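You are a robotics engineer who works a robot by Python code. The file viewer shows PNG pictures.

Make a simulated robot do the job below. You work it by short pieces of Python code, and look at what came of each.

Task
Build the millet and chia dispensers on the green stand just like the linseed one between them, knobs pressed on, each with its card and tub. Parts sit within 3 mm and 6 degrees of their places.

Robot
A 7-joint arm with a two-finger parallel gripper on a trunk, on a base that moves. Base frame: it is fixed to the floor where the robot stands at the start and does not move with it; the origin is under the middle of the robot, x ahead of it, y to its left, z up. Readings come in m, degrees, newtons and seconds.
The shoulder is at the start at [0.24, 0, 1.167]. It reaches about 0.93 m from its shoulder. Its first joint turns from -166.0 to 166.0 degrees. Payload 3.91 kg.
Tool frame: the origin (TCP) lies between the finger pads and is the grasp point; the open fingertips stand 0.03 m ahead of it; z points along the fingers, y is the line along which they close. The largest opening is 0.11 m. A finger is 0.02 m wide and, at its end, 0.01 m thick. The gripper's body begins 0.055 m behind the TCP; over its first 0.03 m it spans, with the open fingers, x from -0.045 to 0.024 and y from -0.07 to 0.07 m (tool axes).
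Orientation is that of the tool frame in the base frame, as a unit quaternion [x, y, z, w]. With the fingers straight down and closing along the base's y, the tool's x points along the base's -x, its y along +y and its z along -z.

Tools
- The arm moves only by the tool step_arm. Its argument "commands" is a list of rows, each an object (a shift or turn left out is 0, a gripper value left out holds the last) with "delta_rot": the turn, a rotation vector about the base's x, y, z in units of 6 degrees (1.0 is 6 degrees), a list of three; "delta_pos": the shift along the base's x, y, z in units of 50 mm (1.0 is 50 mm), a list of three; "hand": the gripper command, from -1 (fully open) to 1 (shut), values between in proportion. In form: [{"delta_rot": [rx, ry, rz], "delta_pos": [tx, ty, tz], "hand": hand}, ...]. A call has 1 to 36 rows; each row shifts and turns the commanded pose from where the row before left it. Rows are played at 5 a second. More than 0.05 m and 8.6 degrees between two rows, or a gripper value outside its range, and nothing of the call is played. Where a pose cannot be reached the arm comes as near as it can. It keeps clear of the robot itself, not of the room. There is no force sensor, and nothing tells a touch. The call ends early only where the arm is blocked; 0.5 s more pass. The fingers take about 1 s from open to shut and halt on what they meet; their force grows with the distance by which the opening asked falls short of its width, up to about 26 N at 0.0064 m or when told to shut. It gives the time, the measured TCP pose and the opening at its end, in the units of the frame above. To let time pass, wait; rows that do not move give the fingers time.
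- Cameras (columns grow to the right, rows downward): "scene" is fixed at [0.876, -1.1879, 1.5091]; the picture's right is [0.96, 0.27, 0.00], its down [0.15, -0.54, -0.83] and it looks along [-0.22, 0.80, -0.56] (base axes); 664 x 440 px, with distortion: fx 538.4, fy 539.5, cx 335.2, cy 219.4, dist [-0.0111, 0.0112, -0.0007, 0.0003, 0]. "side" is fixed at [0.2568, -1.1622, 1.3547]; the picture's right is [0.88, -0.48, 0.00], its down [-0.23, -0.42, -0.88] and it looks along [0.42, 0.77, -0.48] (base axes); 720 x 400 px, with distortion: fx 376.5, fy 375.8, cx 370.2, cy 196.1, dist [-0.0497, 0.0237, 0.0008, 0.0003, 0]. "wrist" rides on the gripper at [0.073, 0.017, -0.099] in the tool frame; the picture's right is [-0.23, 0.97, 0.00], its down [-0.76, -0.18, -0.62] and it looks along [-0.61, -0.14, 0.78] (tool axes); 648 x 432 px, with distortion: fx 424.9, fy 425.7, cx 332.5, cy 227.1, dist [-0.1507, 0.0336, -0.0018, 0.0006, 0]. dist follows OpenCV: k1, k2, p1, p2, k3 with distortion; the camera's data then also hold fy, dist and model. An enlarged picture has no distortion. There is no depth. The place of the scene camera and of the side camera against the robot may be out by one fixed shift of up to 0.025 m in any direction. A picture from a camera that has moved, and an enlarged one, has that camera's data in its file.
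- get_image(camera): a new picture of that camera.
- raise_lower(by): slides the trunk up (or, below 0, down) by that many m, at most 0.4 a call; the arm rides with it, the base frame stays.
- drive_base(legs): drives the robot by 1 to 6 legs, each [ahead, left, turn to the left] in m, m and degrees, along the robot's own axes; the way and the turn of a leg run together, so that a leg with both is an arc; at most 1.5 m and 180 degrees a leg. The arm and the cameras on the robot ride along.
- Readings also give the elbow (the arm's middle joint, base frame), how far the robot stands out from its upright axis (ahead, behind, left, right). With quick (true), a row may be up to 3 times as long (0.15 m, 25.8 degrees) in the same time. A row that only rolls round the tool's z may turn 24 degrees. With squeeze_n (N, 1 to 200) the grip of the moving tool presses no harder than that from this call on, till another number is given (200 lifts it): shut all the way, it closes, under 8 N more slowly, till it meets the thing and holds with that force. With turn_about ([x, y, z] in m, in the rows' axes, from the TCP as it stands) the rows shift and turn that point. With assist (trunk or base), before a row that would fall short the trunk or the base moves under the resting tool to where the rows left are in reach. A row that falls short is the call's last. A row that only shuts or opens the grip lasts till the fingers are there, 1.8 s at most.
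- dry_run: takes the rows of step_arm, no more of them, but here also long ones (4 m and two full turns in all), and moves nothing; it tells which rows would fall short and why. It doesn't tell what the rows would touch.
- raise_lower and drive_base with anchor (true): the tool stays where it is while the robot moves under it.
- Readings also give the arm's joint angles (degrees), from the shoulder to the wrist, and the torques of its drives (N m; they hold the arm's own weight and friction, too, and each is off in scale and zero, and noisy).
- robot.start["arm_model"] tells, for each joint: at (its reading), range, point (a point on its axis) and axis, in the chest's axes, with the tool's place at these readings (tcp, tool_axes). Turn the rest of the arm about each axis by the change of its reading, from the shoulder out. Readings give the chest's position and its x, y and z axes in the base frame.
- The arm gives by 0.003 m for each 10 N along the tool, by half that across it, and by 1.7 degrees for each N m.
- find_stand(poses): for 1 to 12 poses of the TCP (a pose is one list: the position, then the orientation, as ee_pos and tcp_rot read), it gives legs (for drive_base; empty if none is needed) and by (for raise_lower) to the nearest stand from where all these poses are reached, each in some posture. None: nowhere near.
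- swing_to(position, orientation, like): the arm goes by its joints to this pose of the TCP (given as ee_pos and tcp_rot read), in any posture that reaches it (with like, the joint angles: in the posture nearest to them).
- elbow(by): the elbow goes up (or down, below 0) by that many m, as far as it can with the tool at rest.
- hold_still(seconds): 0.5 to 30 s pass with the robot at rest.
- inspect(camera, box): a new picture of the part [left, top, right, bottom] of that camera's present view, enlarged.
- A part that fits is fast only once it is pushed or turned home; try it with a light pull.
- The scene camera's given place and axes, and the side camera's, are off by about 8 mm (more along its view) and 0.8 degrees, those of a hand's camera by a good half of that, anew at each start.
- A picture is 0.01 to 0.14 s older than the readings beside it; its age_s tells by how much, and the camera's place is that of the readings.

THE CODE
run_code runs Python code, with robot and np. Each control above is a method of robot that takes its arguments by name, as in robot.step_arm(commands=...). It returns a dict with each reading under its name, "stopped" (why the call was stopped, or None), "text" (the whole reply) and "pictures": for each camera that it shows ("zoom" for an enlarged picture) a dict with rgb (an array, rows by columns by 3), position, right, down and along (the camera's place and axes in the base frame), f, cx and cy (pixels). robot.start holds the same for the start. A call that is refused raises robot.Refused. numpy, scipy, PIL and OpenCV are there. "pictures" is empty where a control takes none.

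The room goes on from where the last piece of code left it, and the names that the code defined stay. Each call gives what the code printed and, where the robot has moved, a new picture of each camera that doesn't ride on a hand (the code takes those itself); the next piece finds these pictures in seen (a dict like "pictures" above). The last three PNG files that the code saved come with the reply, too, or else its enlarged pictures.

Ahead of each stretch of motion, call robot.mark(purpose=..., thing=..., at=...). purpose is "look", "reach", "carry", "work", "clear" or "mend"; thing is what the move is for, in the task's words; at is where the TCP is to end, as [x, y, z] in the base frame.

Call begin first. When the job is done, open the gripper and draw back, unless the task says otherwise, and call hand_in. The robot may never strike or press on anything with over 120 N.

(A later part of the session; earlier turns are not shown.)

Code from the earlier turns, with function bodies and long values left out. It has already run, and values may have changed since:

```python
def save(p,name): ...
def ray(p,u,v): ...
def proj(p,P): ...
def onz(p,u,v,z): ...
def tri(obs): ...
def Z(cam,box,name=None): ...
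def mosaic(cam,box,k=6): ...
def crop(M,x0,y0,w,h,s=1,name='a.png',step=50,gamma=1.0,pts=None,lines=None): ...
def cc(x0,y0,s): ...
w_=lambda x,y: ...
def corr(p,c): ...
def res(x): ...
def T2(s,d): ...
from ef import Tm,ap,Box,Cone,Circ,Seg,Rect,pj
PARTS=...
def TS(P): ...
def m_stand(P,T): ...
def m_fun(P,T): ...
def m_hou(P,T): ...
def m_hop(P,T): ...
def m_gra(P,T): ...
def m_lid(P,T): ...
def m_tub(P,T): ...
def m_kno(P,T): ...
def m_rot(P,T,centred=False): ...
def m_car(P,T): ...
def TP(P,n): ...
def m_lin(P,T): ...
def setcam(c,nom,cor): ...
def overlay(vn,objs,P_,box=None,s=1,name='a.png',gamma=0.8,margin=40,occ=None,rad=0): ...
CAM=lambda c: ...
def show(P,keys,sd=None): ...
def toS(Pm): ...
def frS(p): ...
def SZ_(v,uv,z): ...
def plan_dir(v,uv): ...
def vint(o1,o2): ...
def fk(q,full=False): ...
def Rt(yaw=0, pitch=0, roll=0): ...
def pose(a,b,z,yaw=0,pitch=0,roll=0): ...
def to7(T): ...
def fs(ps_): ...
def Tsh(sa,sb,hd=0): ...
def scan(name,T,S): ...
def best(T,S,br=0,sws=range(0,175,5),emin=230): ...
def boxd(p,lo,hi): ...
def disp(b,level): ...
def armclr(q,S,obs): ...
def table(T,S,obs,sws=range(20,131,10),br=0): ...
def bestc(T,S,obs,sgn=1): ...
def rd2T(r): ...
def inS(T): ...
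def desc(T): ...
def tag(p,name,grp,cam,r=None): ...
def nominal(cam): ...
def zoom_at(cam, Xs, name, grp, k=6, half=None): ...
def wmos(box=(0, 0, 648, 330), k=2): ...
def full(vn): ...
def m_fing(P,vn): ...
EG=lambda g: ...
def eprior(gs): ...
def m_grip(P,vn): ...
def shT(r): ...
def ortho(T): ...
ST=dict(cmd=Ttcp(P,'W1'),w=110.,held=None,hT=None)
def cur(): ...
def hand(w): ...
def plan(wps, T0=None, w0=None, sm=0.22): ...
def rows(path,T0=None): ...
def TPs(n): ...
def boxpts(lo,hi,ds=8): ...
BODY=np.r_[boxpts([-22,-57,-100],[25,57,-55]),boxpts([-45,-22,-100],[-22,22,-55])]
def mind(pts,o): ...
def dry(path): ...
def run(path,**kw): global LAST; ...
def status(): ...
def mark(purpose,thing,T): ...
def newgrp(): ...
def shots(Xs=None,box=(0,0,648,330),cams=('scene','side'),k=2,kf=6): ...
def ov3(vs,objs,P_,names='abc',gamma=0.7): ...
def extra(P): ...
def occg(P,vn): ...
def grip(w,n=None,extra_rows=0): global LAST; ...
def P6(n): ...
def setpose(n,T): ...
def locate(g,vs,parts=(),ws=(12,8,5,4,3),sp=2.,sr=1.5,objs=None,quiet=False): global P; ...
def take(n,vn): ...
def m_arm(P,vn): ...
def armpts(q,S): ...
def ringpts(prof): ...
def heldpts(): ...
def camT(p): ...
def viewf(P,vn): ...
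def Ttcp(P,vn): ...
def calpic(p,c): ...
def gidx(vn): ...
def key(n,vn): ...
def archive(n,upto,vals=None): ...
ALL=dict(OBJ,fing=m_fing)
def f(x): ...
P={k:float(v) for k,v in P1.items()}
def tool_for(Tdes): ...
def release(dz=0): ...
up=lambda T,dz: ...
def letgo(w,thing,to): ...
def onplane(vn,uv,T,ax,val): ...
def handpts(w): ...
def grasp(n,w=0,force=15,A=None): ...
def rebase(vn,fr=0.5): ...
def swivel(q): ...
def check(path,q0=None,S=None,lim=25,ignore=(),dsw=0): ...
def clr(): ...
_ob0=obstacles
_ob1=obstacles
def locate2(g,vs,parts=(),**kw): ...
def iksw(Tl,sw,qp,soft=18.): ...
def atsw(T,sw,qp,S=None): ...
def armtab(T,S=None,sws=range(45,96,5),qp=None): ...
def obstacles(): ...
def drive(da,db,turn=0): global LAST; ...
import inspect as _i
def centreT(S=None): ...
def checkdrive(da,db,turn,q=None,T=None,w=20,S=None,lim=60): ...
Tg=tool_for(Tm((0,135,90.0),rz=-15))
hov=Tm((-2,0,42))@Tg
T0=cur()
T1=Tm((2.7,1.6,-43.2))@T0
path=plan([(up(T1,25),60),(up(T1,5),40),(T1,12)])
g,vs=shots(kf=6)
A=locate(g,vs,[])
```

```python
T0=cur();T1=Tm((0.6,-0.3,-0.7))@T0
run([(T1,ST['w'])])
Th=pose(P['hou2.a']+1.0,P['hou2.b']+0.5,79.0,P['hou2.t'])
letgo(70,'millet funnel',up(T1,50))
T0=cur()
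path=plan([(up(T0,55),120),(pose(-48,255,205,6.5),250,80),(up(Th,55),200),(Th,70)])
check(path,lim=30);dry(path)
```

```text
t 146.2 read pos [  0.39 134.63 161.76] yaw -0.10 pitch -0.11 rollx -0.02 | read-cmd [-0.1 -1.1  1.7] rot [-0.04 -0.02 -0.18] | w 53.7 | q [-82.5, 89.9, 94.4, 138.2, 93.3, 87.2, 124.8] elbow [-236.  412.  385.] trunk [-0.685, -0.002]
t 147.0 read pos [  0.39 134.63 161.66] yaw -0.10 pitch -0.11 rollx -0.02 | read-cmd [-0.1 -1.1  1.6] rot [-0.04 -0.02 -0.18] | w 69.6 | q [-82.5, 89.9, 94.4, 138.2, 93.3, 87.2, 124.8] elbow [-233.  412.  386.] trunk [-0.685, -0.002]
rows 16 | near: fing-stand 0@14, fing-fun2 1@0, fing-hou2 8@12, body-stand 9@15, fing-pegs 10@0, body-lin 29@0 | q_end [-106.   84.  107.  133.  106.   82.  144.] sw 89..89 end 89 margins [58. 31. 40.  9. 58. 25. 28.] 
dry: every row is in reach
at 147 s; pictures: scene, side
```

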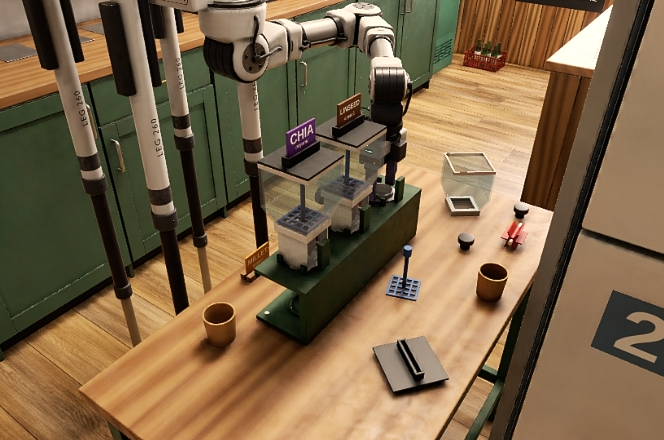

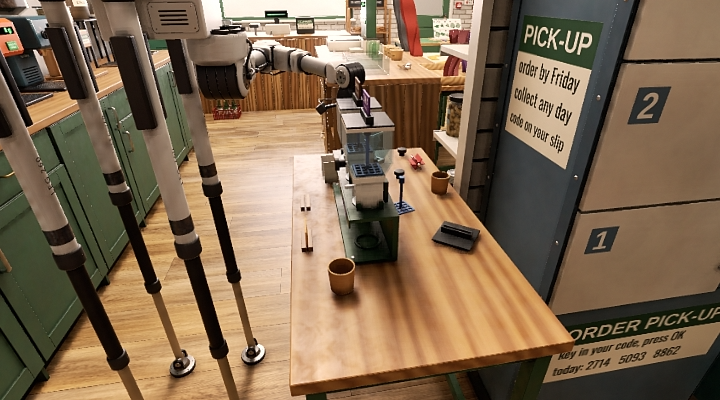

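```python
print({k:round(P[k],1) for k in ['sL','sF','sB','zt','apF','bF','apz']})
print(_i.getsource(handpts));print(BODY.min(0),BODY.max(0))
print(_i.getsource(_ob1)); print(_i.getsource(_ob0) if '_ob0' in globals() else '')
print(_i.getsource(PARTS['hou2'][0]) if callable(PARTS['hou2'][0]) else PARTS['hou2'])
for w in(80,76,72,70):
  for z in(79,84):
    Th=pose(P['hou2.a']+1.0,P['hou2.b']+0.5,z,P['hou2.t'])
    check([(Th,w)],lim=20)
```

```text
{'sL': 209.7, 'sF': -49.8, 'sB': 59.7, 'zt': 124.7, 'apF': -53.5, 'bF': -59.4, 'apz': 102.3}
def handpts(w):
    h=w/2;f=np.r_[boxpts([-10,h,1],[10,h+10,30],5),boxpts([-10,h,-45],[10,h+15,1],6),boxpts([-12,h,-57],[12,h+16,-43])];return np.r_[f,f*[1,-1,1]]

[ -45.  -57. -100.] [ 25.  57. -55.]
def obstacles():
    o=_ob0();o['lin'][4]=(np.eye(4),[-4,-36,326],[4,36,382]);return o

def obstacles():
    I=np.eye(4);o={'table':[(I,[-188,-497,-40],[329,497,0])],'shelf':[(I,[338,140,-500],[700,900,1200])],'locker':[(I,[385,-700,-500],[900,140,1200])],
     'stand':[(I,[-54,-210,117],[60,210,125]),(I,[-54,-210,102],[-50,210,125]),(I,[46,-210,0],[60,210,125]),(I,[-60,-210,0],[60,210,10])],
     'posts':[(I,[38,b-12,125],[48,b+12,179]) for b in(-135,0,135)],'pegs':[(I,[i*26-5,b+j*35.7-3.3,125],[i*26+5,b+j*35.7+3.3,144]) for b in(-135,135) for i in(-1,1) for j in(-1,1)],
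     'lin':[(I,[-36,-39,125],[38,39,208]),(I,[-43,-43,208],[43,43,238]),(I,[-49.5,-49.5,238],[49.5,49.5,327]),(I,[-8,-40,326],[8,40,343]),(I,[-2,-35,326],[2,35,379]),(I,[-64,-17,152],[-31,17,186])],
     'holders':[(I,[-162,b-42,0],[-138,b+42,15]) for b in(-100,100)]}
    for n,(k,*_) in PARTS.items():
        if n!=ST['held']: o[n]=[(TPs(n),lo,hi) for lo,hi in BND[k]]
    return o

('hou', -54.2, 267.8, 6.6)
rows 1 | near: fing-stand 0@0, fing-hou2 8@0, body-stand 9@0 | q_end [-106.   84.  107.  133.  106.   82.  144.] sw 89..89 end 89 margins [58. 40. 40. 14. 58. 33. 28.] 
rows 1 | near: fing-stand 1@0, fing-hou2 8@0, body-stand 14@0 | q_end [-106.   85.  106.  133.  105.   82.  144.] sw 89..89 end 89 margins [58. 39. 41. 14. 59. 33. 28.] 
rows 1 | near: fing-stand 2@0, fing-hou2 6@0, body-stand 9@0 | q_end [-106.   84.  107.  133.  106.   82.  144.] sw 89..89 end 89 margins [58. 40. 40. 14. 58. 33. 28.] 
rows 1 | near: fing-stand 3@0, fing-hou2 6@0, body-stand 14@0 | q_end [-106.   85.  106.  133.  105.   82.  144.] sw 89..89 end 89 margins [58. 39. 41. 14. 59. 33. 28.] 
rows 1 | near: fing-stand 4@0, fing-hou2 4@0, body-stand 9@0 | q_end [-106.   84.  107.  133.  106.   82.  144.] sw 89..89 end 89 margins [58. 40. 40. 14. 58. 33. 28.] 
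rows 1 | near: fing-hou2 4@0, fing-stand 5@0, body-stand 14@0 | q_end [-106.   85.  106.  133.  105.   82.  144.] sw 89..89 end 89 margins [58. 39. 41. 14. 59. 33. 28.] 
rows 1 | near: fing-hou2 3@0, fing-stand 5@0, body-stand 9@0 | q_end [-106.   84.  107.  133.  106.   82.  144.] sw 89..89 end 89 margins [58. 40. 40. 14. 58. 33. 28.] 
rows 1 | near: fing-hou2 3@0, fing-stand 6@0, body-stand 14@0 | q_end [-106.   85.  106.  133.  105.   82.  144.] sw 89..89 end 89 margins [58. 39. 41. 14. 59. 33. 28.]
at 147 s; pictures: none, as the robot has not moved
```

```python
Th=pose(P['hou2.a']+1.0,P['hou2.b']+1.0,81.0,P['hou2.t'])
T0=cur()
path=plan([(up(T0,55),120),(pose(-48,262,205,6.5),250,72),(Tm((0,2,75))@Th,200),(up(Th,32),80)])
check(path,lim=30)
mark('reach','millet housing',Th)
run(path)
g,vs=shots(np.array([-30,220,90.]),kf=5)
A=locate(g,vs,['hou2','fun2']);clr()
ov3(vs,ALL,P)
```

```text
rows 14 | near: fing-fun2 1@0, fing-stand 6@13, fing-hou2 9@13, fing-pegs 10@0, body-lin 29@0 | q_end [-106.   87.  102.  135.  101.   84.  144.] sw 89..89 end 89 margins [58. 31. 45.  9. 63. 25. 28.] 
t 150.1 read pos [-53.53 266.56 114.06] yaw 6.72 pitch -0.10 rollx -0.13 | read-cmd [-0.5 -0.6  1.1] rot [-0.14  0.09  0.18] | w 71.6 | q [-106.3, 85.8, 100.8, 135.0, 100.5, 85.4, 144.3] elbow [-382.  412.  355.] trunk [-0.685, -0.002]
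{'g32w': (889, 0.52), 'g32c': (1650, 0.22), 'g32i': (2782, 0.26)}
tool pos [-53.72 266.87 114.34] yaw 6.71 pitch -0.17 rollx -0.19 | minus cmd [-0.66 -0.26  1.34] [-0.21  0.14  0.17] e [-0.08  0.36  0.28 -0.05  0.08 -0.01] sd [0.06 0.1  0.09 0.04 0.04 0.03]
hou2.a=-54.13(0.09), hou2.b=266.15(0.07), hou2.z=-0.03(0.08), hou2.rx=-0.10(0.06), hou2.ry=-0.09(0.08), hou2.t=6.57(0.05)
fun2.a=-0.27(0.27), fun2.b=135.15(0.28), fun2.z=89.89(0.08), fun2.rx=0.08(0.25), fun2.ry=-0.04(0.24), fun2.t=-15.36
sw 89.8 arm clearance 78 (stand)
at 150 s; pictures: scene, side, a.png, b.png, c.png
```

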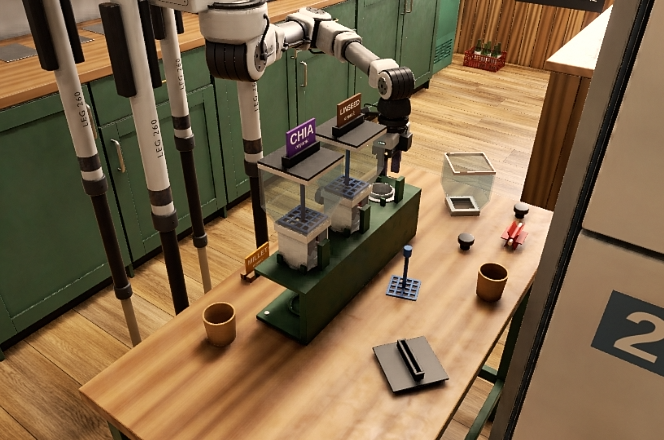

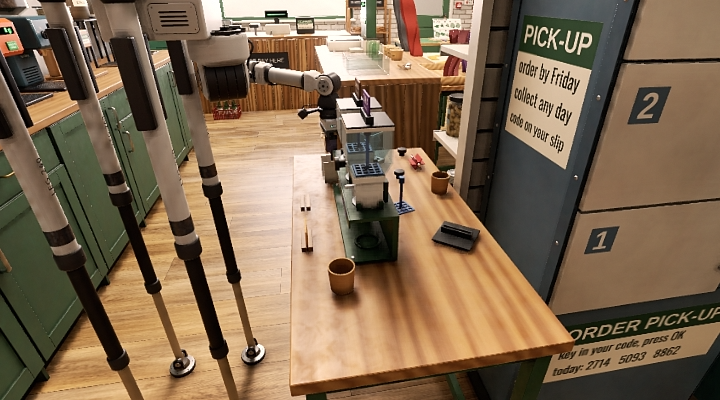

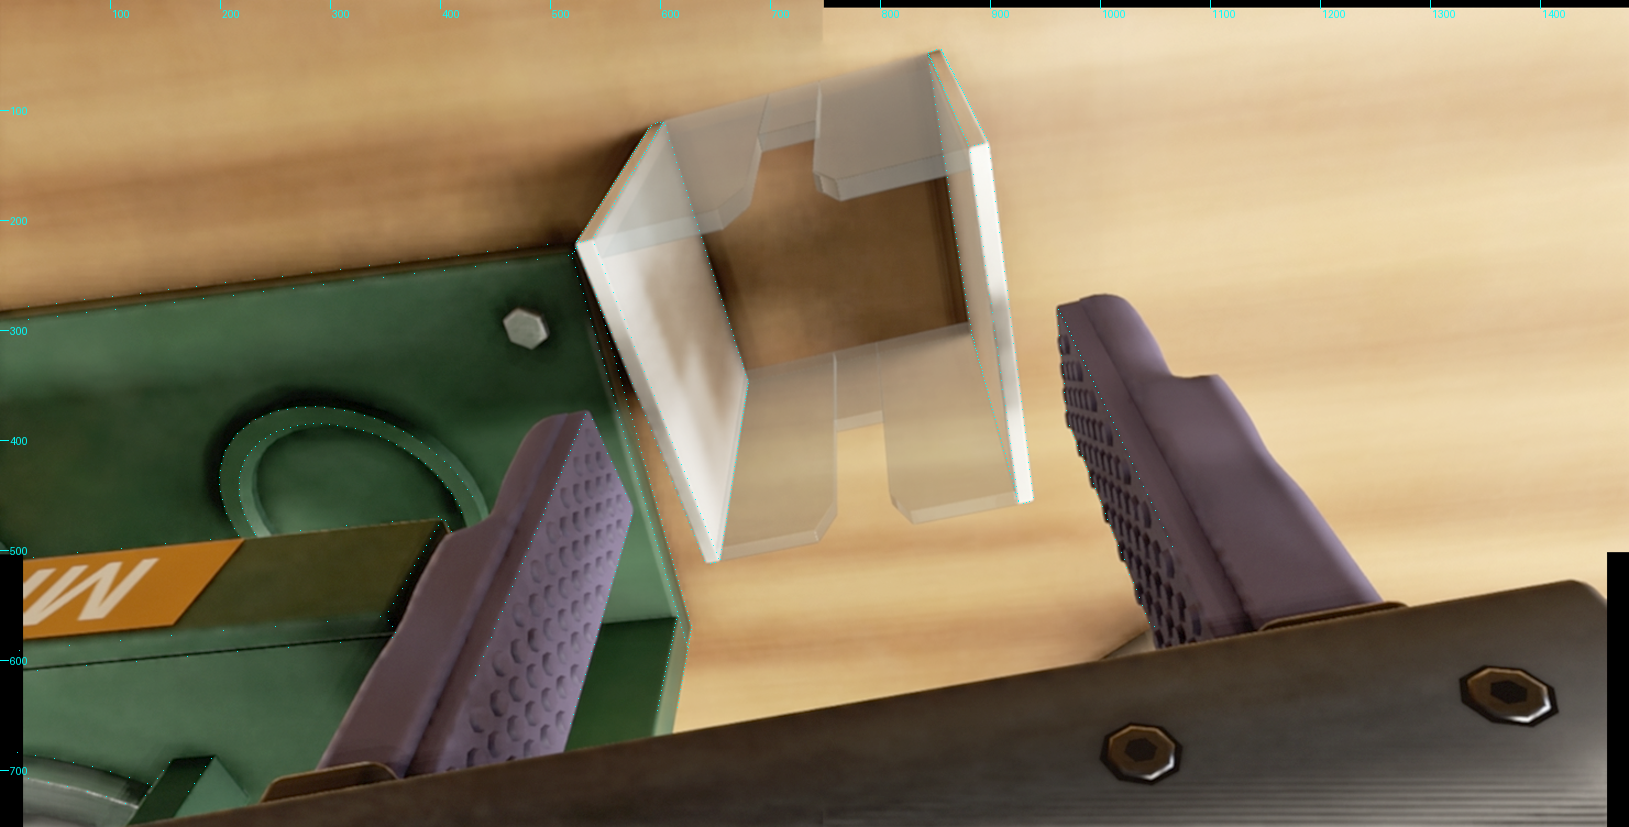

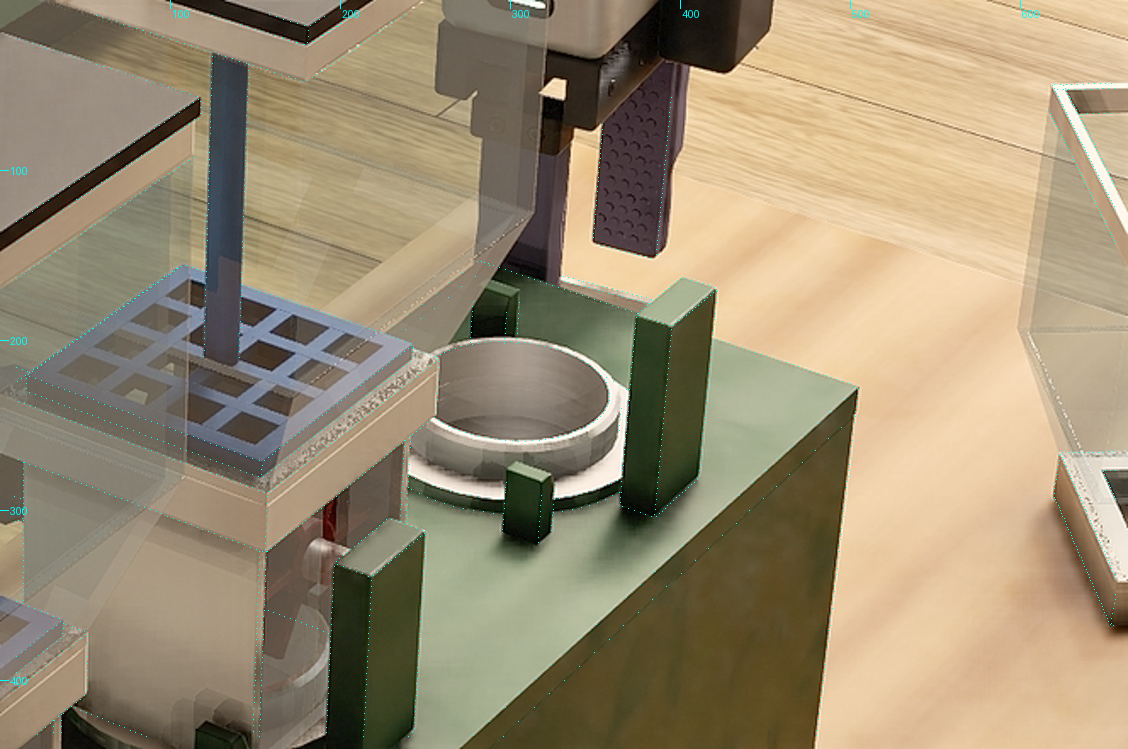

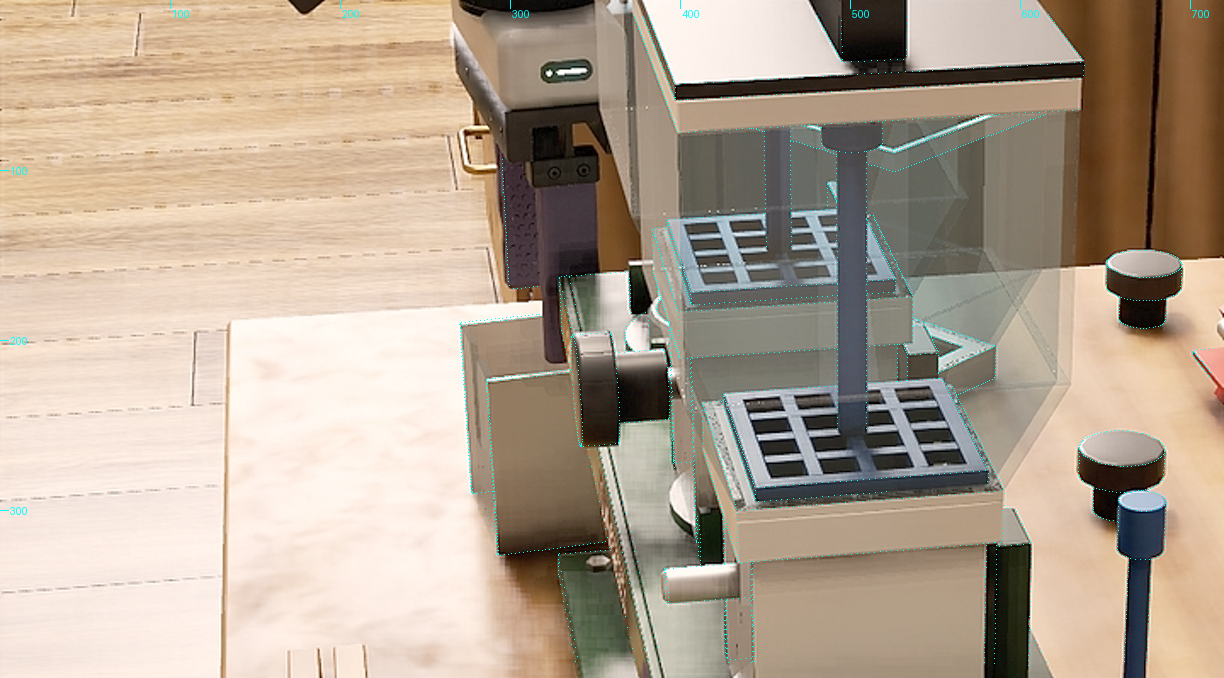

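```python
T0=cur();T1=Tm((-0.2,-0.5,-33))@T0
run(plan([(up(T1,5),60),(T1,25)]))
g,vs=shots(np.array([-30,220,90.]),kf=5)
A=locate(g,vs,['hou2'])
grasp('hou2',0,15,A=A)
print(np.round(ST['hT'],2))
T0=cur()
Tg=tool_for(Tm((0,135,128.8),rz=0));print(desc(Tg))
hov=Tm((-0.3,0.5,18))@Tg
path=plan([(Tm((0,2,60))@T0,150),(Tm((0,2,165))@T0,220),(Tm((-6,40,32))@hov,220),(Tm((-2,0,20))@hov,150),(hov,50)])
check(path,lim=30);dry(path)
```

```text
t 151.8 read pos [-54.62 265.13  80.36] yaw 6.72 pitch -0.10 rollx -0.13 | read-cmd [-1.4 -1.5  0.4] rot [-0.14  0.09  0.18] | w 71.6 | q [-106.1, 84.0, 106.0, 133.7, 105.4, 82.7, 144.3] elbow [-381.  409.  339.] trunk [-0.685, -0.002]
{'g33w': (737, 0.45), 'g33c': (1623, 0.23), 'g33i': (2756, 0.27)}
tool pos [-54.69 265.99  80.63] yaw 6.66 pitch 0.04 rollx -0.08 | minus cmd [-1.43 -0.64  0.63] [-0.08 -0.05  0.11] e [ 0.22  0.84  0.27  0.01 -0.15 -0.06] sd [0.06 0.11 0.11 0.04 0.06 0.04]
hou2.a=-54.05(0.09), hou2.b=266.12(0.09), hou2.z=0.04(0.09), hou2.rx=0.07(0.05), hou2.ry=-0.17(0.09), hou2.t=6.54(0.05)
t 153.6 read pos [-54.62 265.13  80.36] yaw 6.72 pitch -0.10 rollx -0.13 | read-cmd [-1.4 -1.5  0.4] rot [-0.14  0.09  0.18] | w 61.5 | q [-106.1, 84.0, 106.0, 133.7, 105.4, 82.7, 144.3] elbow [-381.  409.  339.] trunk [-0.685, -0.002]
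[[-1.   -0.    0.   -0.59]
 [-0.    1.   -0.    0.18]
 [-0.   -0.   -1.   80.59]
 [ 0.    0.    0.    1.  ]]
pos [ -0.4  135.04 209.39] yaw 0.12 pitch -0.13 rollx -0.16
rows 15 | near: held-table 1@0, held-pegs 3@14, held-posts 7@14, held-fun2 8@14, fing-stand 10@0, body-stand 11@0, held-stand 21@6, body-lin 29@12 | q_end [-83.  93.  83. 138.  82.  92. 125.] sw 89..89 end 89 margins [58. 29. 41.  9. 59. 21. 28.] 
dry: every row is in reach
at 154 s; pictures: scene, side, 524_zoom.png, 525_zoom.png, 526_zoom.png
```

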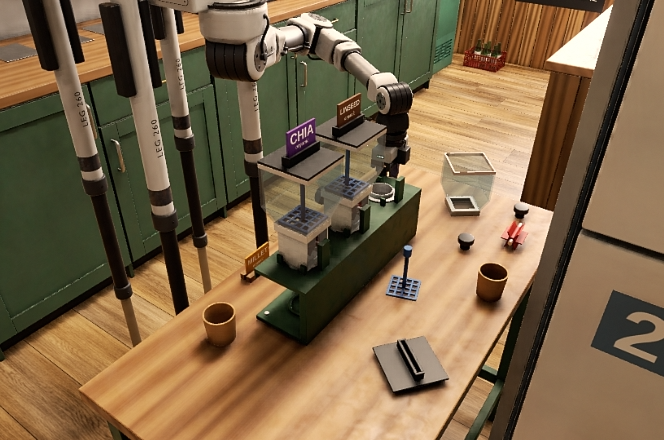

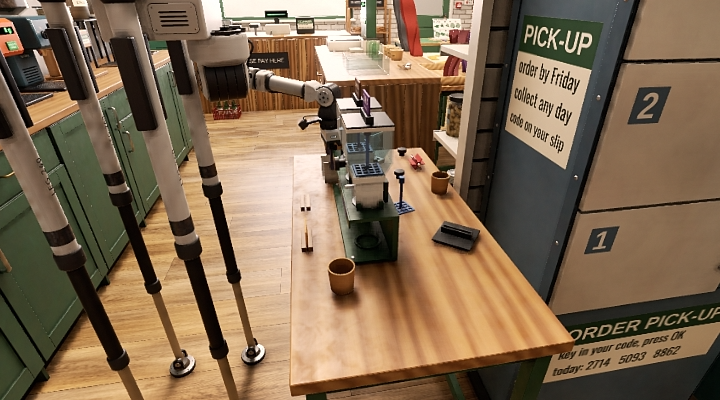

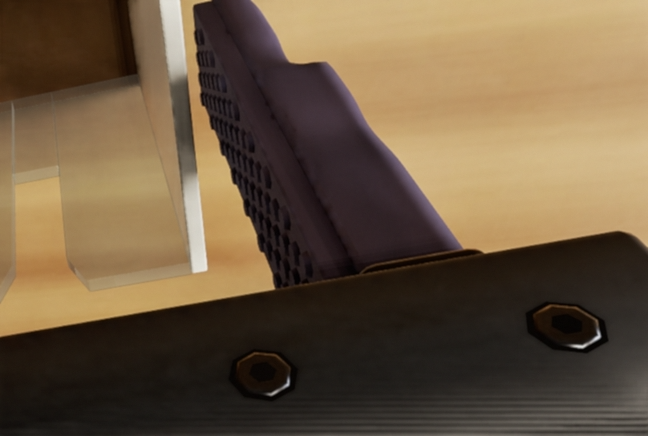

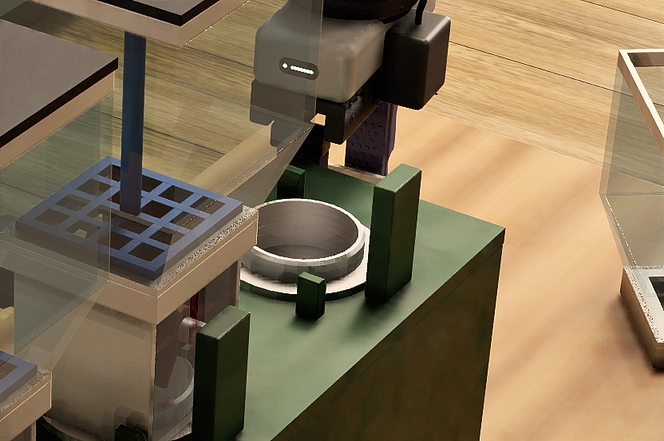

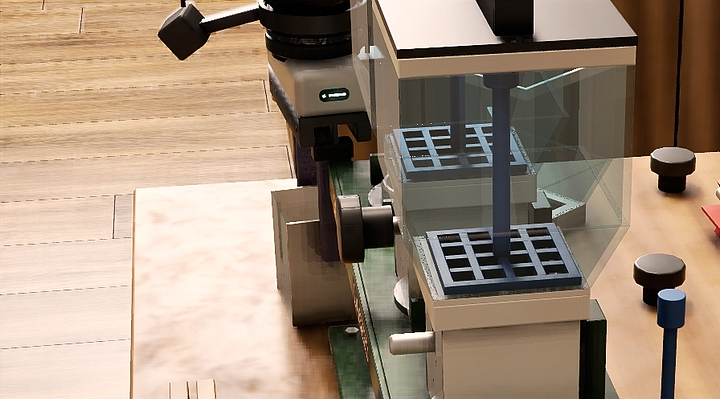

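```python
hov=Tm((1.0,0.5,17.8))@Tg
path=plan([(Tm((0,2,60))@T0,150),(Tm((0,2,165))@T0,220),(Tm((-6,40,32))@hov,220),(Tm((-2,0,20))@hov,150),(hov,50)])
mark('carry','millet housing',Tg)
run(path)
g,vs=shots(np.array([0,135,160.]),kf=6)
A=locate(g,vs,['fun2']);clr()
ov3(vs,ALL,P)
```

```text
t 156.9 read pos [  0.25 133.52 228.86] yaw 0.26 pitch 0.04 rollx -0.23 | read-cmd [-0.4 -2.   1.7] rot [-0.07 -0.17  0.14] | w 61.5 | q [-82.7, 96.4, 83.9, 137.6, 81.0, 89.2, 125.0] elbow [-237.  410.  429.] trunk [-0.685, -0.002]
{'g34w': (1840, 0.47), 'g34c': (1289, 0.26), 'g34i': (2301, 0.32)}
tool pos [  0.51 133.94 228.17] yaw 0.30 pitch -0.02 rollx -0.20 | minus cmd [-0.09 -1.6   0.98] [-0.04 -0.11  0.18] e [ 0.38  0.32 -0.69  0.04  0.04  0.05] sd [0.03 0.04 0.03 0.02 0.01 0.01]
fun2.a=-0.08(0.15), fun2.b=134.98(0.16), fun2.z=90.01(0.09), fun2.rx=0.01(0.19), fun2.ry=-0.10(0.19), fun2.t=-15.36
hou2.a=0.99(0.05), hou2.b=133.86(0.04), hou2.z=147.53(0.04), hou2.rx=-0.03(0.03), hou2.ry=-0.01(0.05), hou2.t=0.17(0.04)
in hand [-0.51  0.19 80.64] z axis [ 0.    -0.003 -1.   ] x axis [-1.    -0.002 -0.   ]
sw 86.2 arm clearance 48 (lin)
at 157 s; pictures: scene, side, a.png, b.png, c.png
```

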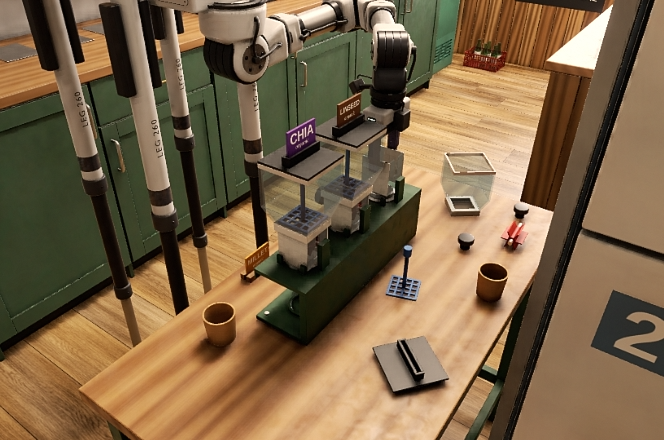

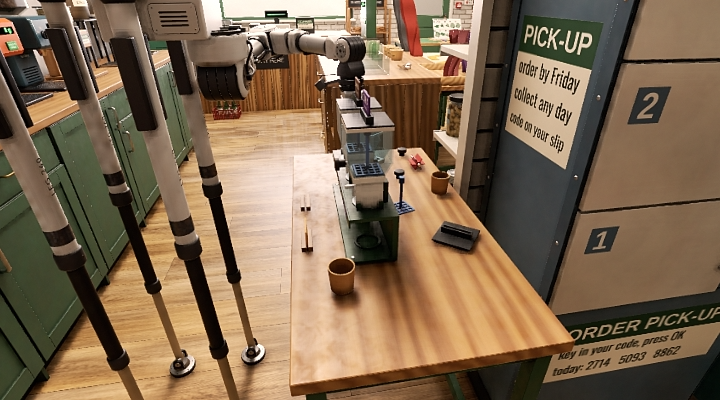

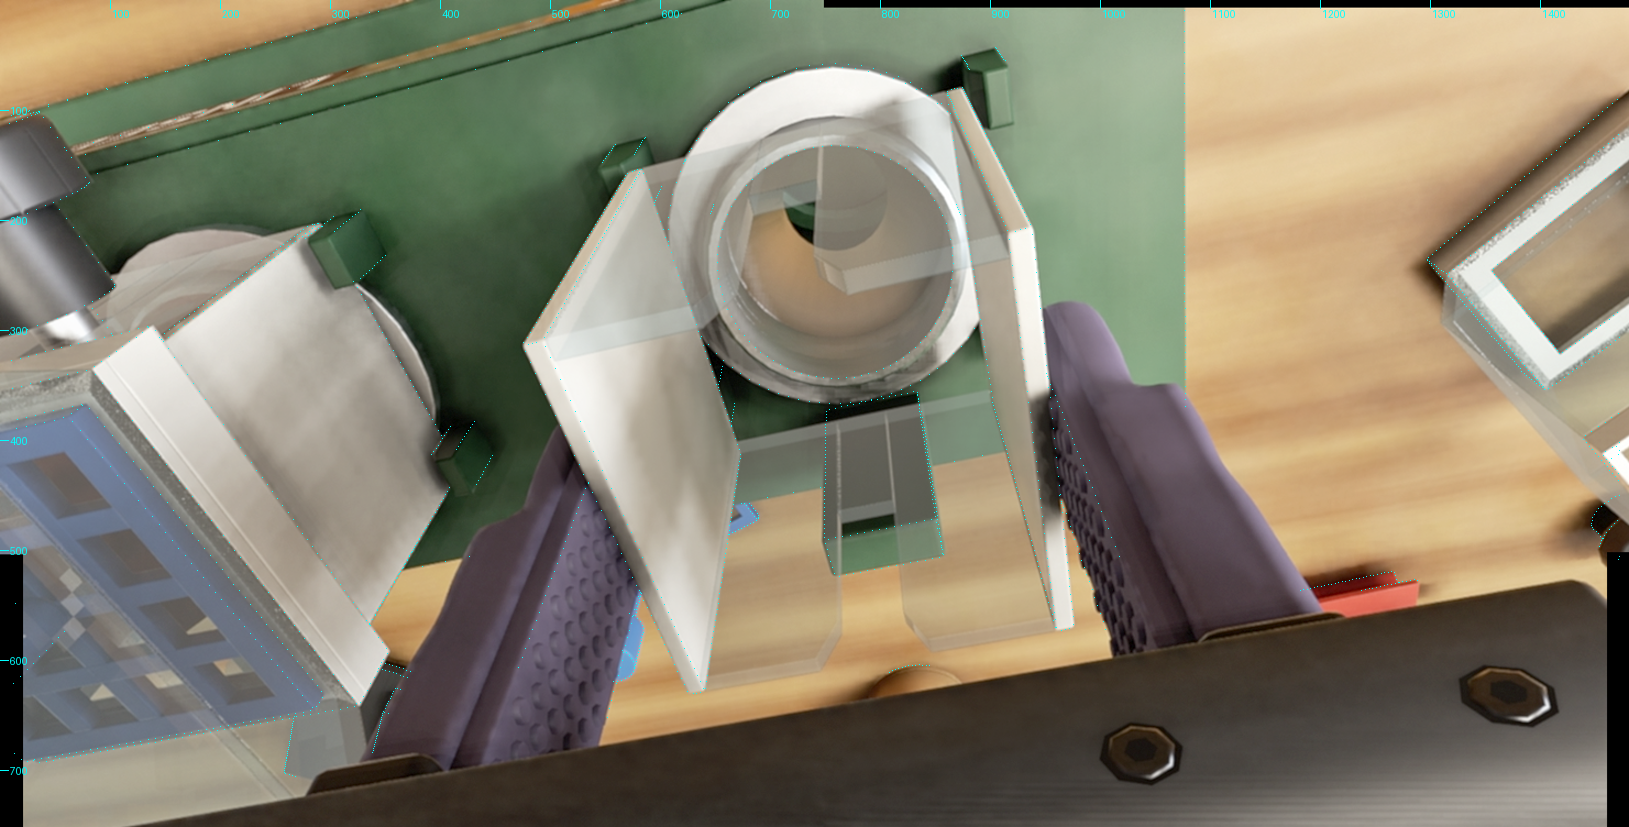

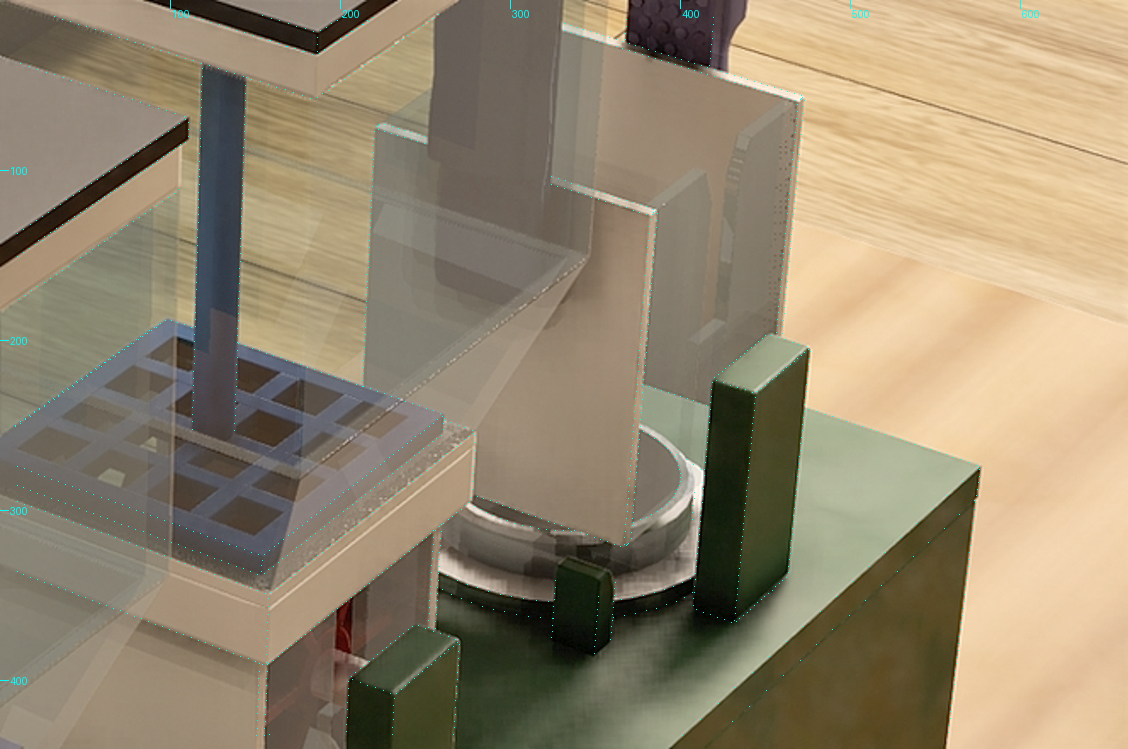

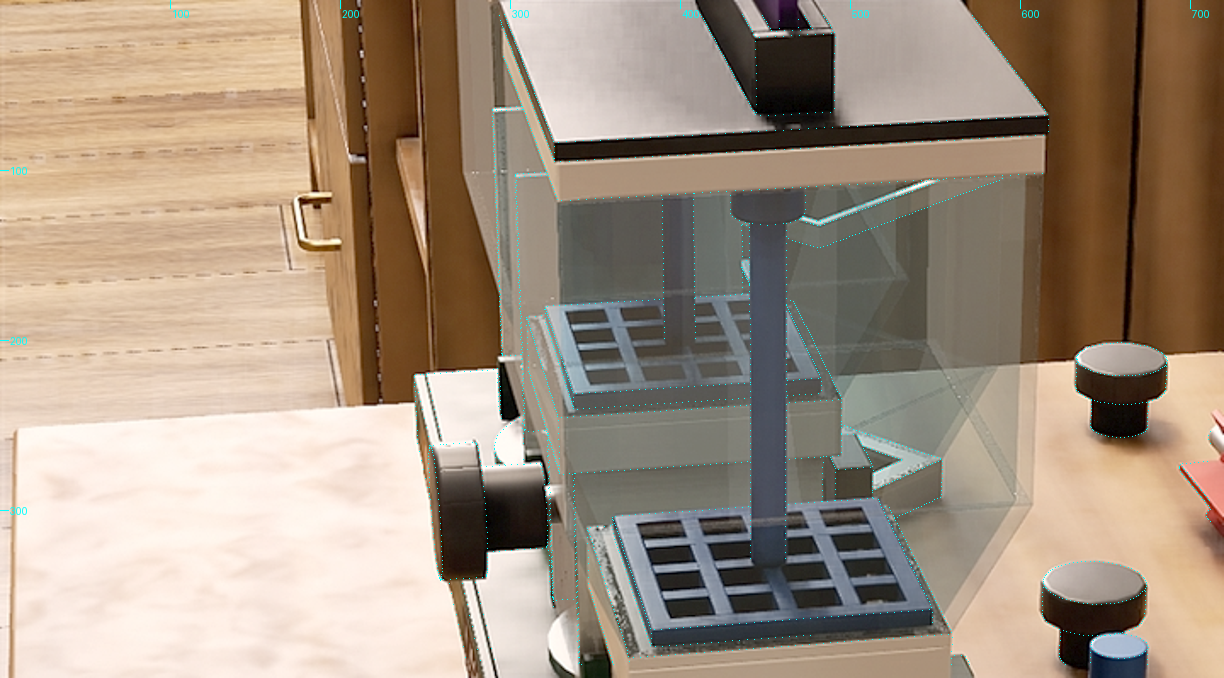

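```python
T0=cur();T1=Tm((-0.7,0.9,-18.7))@T0
run(plan([(up(T1,16),12),(up(T1,3),25),(T1,10)]))
g,vs=shots(np.array([0,135,160.]),kf=6)
A=locate(g,vs,['fun2']);clr()
```

```text
t 158.9 read pos [ -1.85 135.02 208.96] yaw 0.26 pitch 0.04 rollx -0.23 | read-cmd [-1.8 -1.4  0.5] rot [-0.07 -0.17  0.14] | w 61.5 | q [-83.1, 95.3, 86.9, 138.2, 84.0, 88.0, 125.0] elbow [-234.  408.  424.] trunk [-0.685, -0.002]
{'g35w': (1542, 0.51), 'g35c': (1249, 0.29), 'g35i': (2344, 0.3)}
tool pos [ -1.45 135.17 209.71] yaw 0.31 pitch 0.03 rollx -0.17 | minus cmd [-1.35 -1.28  1.22] [-0.01 -0.16  0.19] e [ 0.43  0.01  0.75  0.06 -0.01  0.05] sd [0.03 0.04 0.03 0.02 0.02 0.01]
fun2.a=-0.25(0.15), fun2.b=135.03(0.19), fun2.z=90.03(0.10), fun2.rx=0.02(0.23), fun2.ry=0.08(0.18), fun2.t=-15.36
hou2.a=-0.91(0.06), hou2.b=135.16(0.04), hou2.z=129.12(0.04), hou2.rx=0.00(0.04), hou2.ry=-0.06(0.06), hou2.t=0.12(0.04)
in hand [-0.5   0.23 80.59] z axis [ 0.001 -0.003 -1.   ] x axis [-1.    -0.003 -0.001]
sw 86.1 arm clearance 50 (lin)
at 159 s; pictures: scene, side, 546_zoom.png, 547_zoom.png, 548_zoom.png
```

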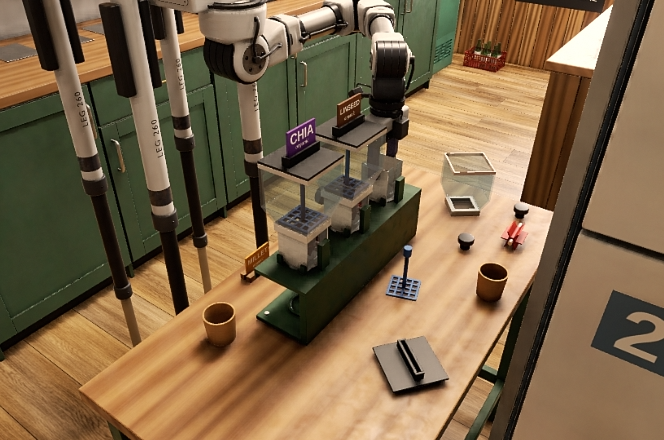

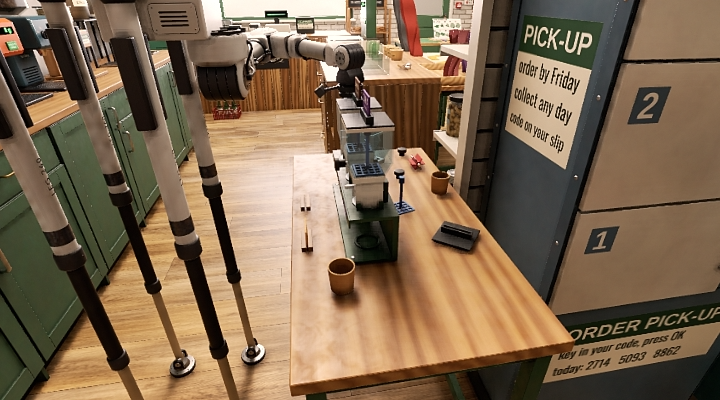

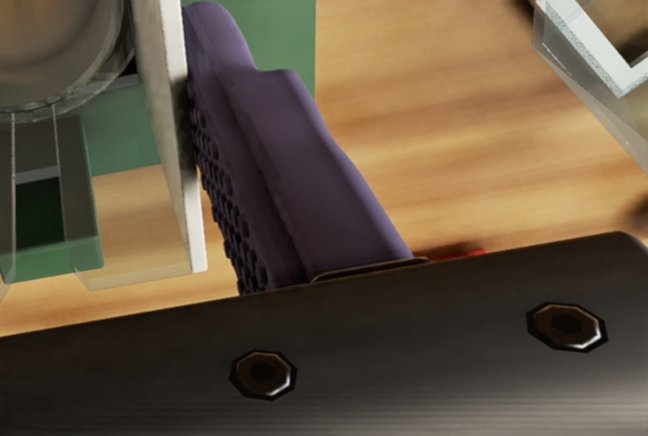

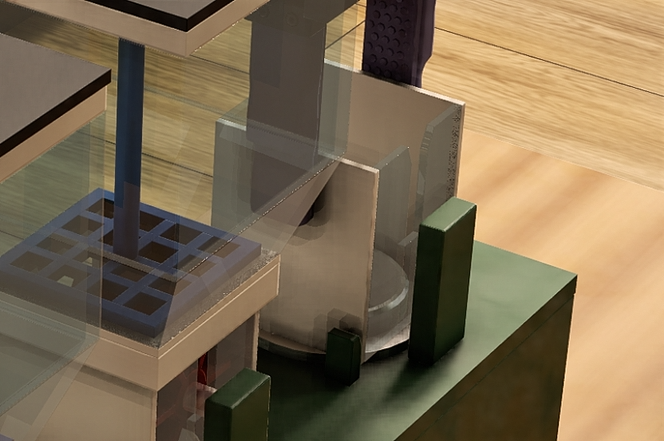

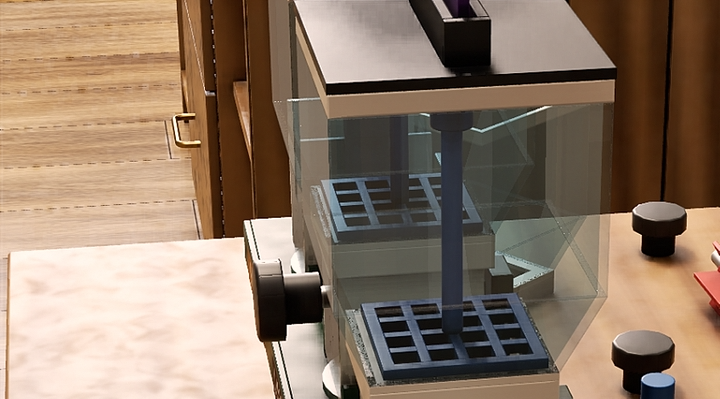

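```python
T0=cur();T1=Tm((0.5,0,-0.2))@T0
run([(T1,ST['w'])])
letgo(76,'millet housing',up(T1,45))
T0=cur()
Tr=TPs('rot2')@Tm((-2,0,0));Tr=pose(Tr[0,3]+0.8,Tr[1,3]+0.8,62.0,P['rot2.t']+180);print(desc(Tr))
path=plan([(up(T0,45),120),(pose(110,215,255,35),250,55),(pose(245,305,170,90),250,38),(up(Tr,50),200),(Tr,60)])
check(path,lim=45);dry(path)
```

```text
t 159.4 read pos [ -0.37 135.63 209.96] yaw 0.26 pitch 0.04 rollx -0.23 | read-cmd [-0.8 -0.8  1.7] rot [-0.07 -0.17  0.14] | w 61.5 | q [-83.0, 95.3, 86.9, 138.0, 84.0, 88.0, 125.1] elbow [-234.  408.  424.] trunk [-0.685, -0.002]
t 160.2 read pos [ -0.88 135.57 208.36] yaw 0.14 pitch 0.04 rollx -0.23 | read-cmd [-1.3 -0.9  0.1] rot [-0.07 -0.17  0.02] | w 76.0 | q [-83.0, 95.2, 87.1, 138.0, 84.2, 87.9, 125.3] elbow [-236.  410.  420.] trunk [-0.685, -0.002]
pos [254.45 313.79  62.  ] yaw 93.11 pitch -0.00 rollx 0.00
rows 24 | near: fing-rot2 -6@22, fing-hou2 2@3, body-shelf 25@19, body-lin 30@0, fing-table 32@23, fing-lin 33@0, fing-pegs 37@0, fing-posts 37@0, fing-fun2 41@0, arm-shelf 43@20 | q_end [-58.  83.  99.  69.  93.  79.  76.] sw 86..86 end 86 margins [81. 26. 48.  9. 71. 23. 47.] 
dry: every row is in reach
at 160 s; pictures: scene, side
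```

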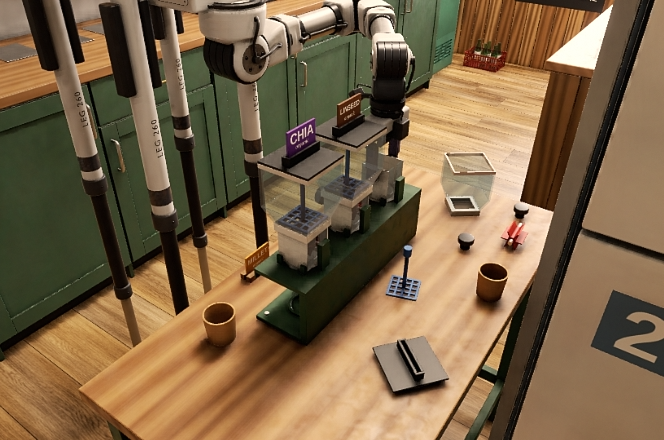

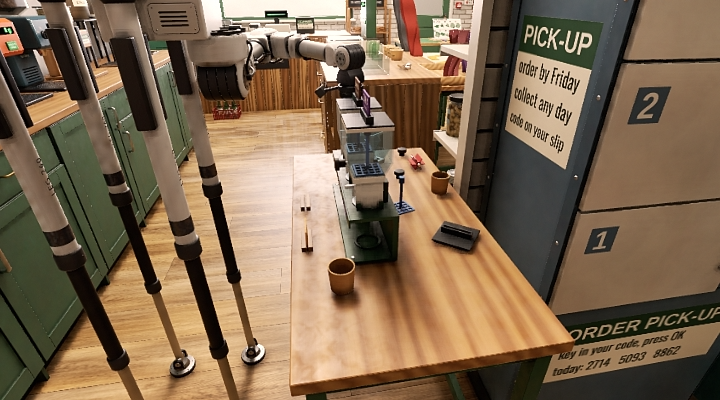

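```python
path=plan([(up(T0,65),130),(pose(110,215,265,35),250,55),(pose(245,305,170,90),250,38),(up(Tr,50),200),(Tr,60)])
check(path,lim=30)
mark('reach','millet rotor',Tr)
run(path)
g,vs=shots(kf=6)
A=locate(g,vs,['rot2']);clr()
ov3(vs,ALL,P)
```

```text
rows 24 | near: fing-rot2 -6@22, fing-hou2 5@2, body-shelf 25@19 | q_end [-58.  83.  99.  69.  93.  79.  76.] sw 86..86 end 86 margins [81. 25. 48.  9. 71. 23. 46.] 
t 165.2 read pos [253.71 312.98  62.16] yaw 92.75 pitch -0.00 rollx 0.00 | read-cmd [-0.7 -0.8  0.2] rot [-0.    0.   -0.35] | w 39.2 | q [-58.2, 85.5, 102.7, 69.3, 89.9, 76.5, 76.1] elbow [-97. 345. 351.] trunk [-0.685, -0.002]
{'g36w': (561, 0.47), 'g36c': (847, 0.28), 'g36i': (1927, 0.22)}
tool pos [252.67 312.93  63.11] yaw 92.77 pitch -0.21 rollx 0.08 | minus cmd [-1.78 -0.86  1.11] [-0.21  0.07 -0.33] e [-1.    0.28  0.95 -0.18  0.14  0.02] sd [0.06 0.13 0.13 0.1  0.07 0.04]
rot2.a=253.77(0.05), rot2.b=310.99(0.13), rot2.z=-0.06(0.07), rot2.rx=-0.05(0.08), rot2.ry=-0.17(0.10), rot2.t=-86.93(0.06)
sw 82.1 arm clearance 44 (shelf)
at 165 s; pictures: scene, side, a.png, b.png, c.png
```

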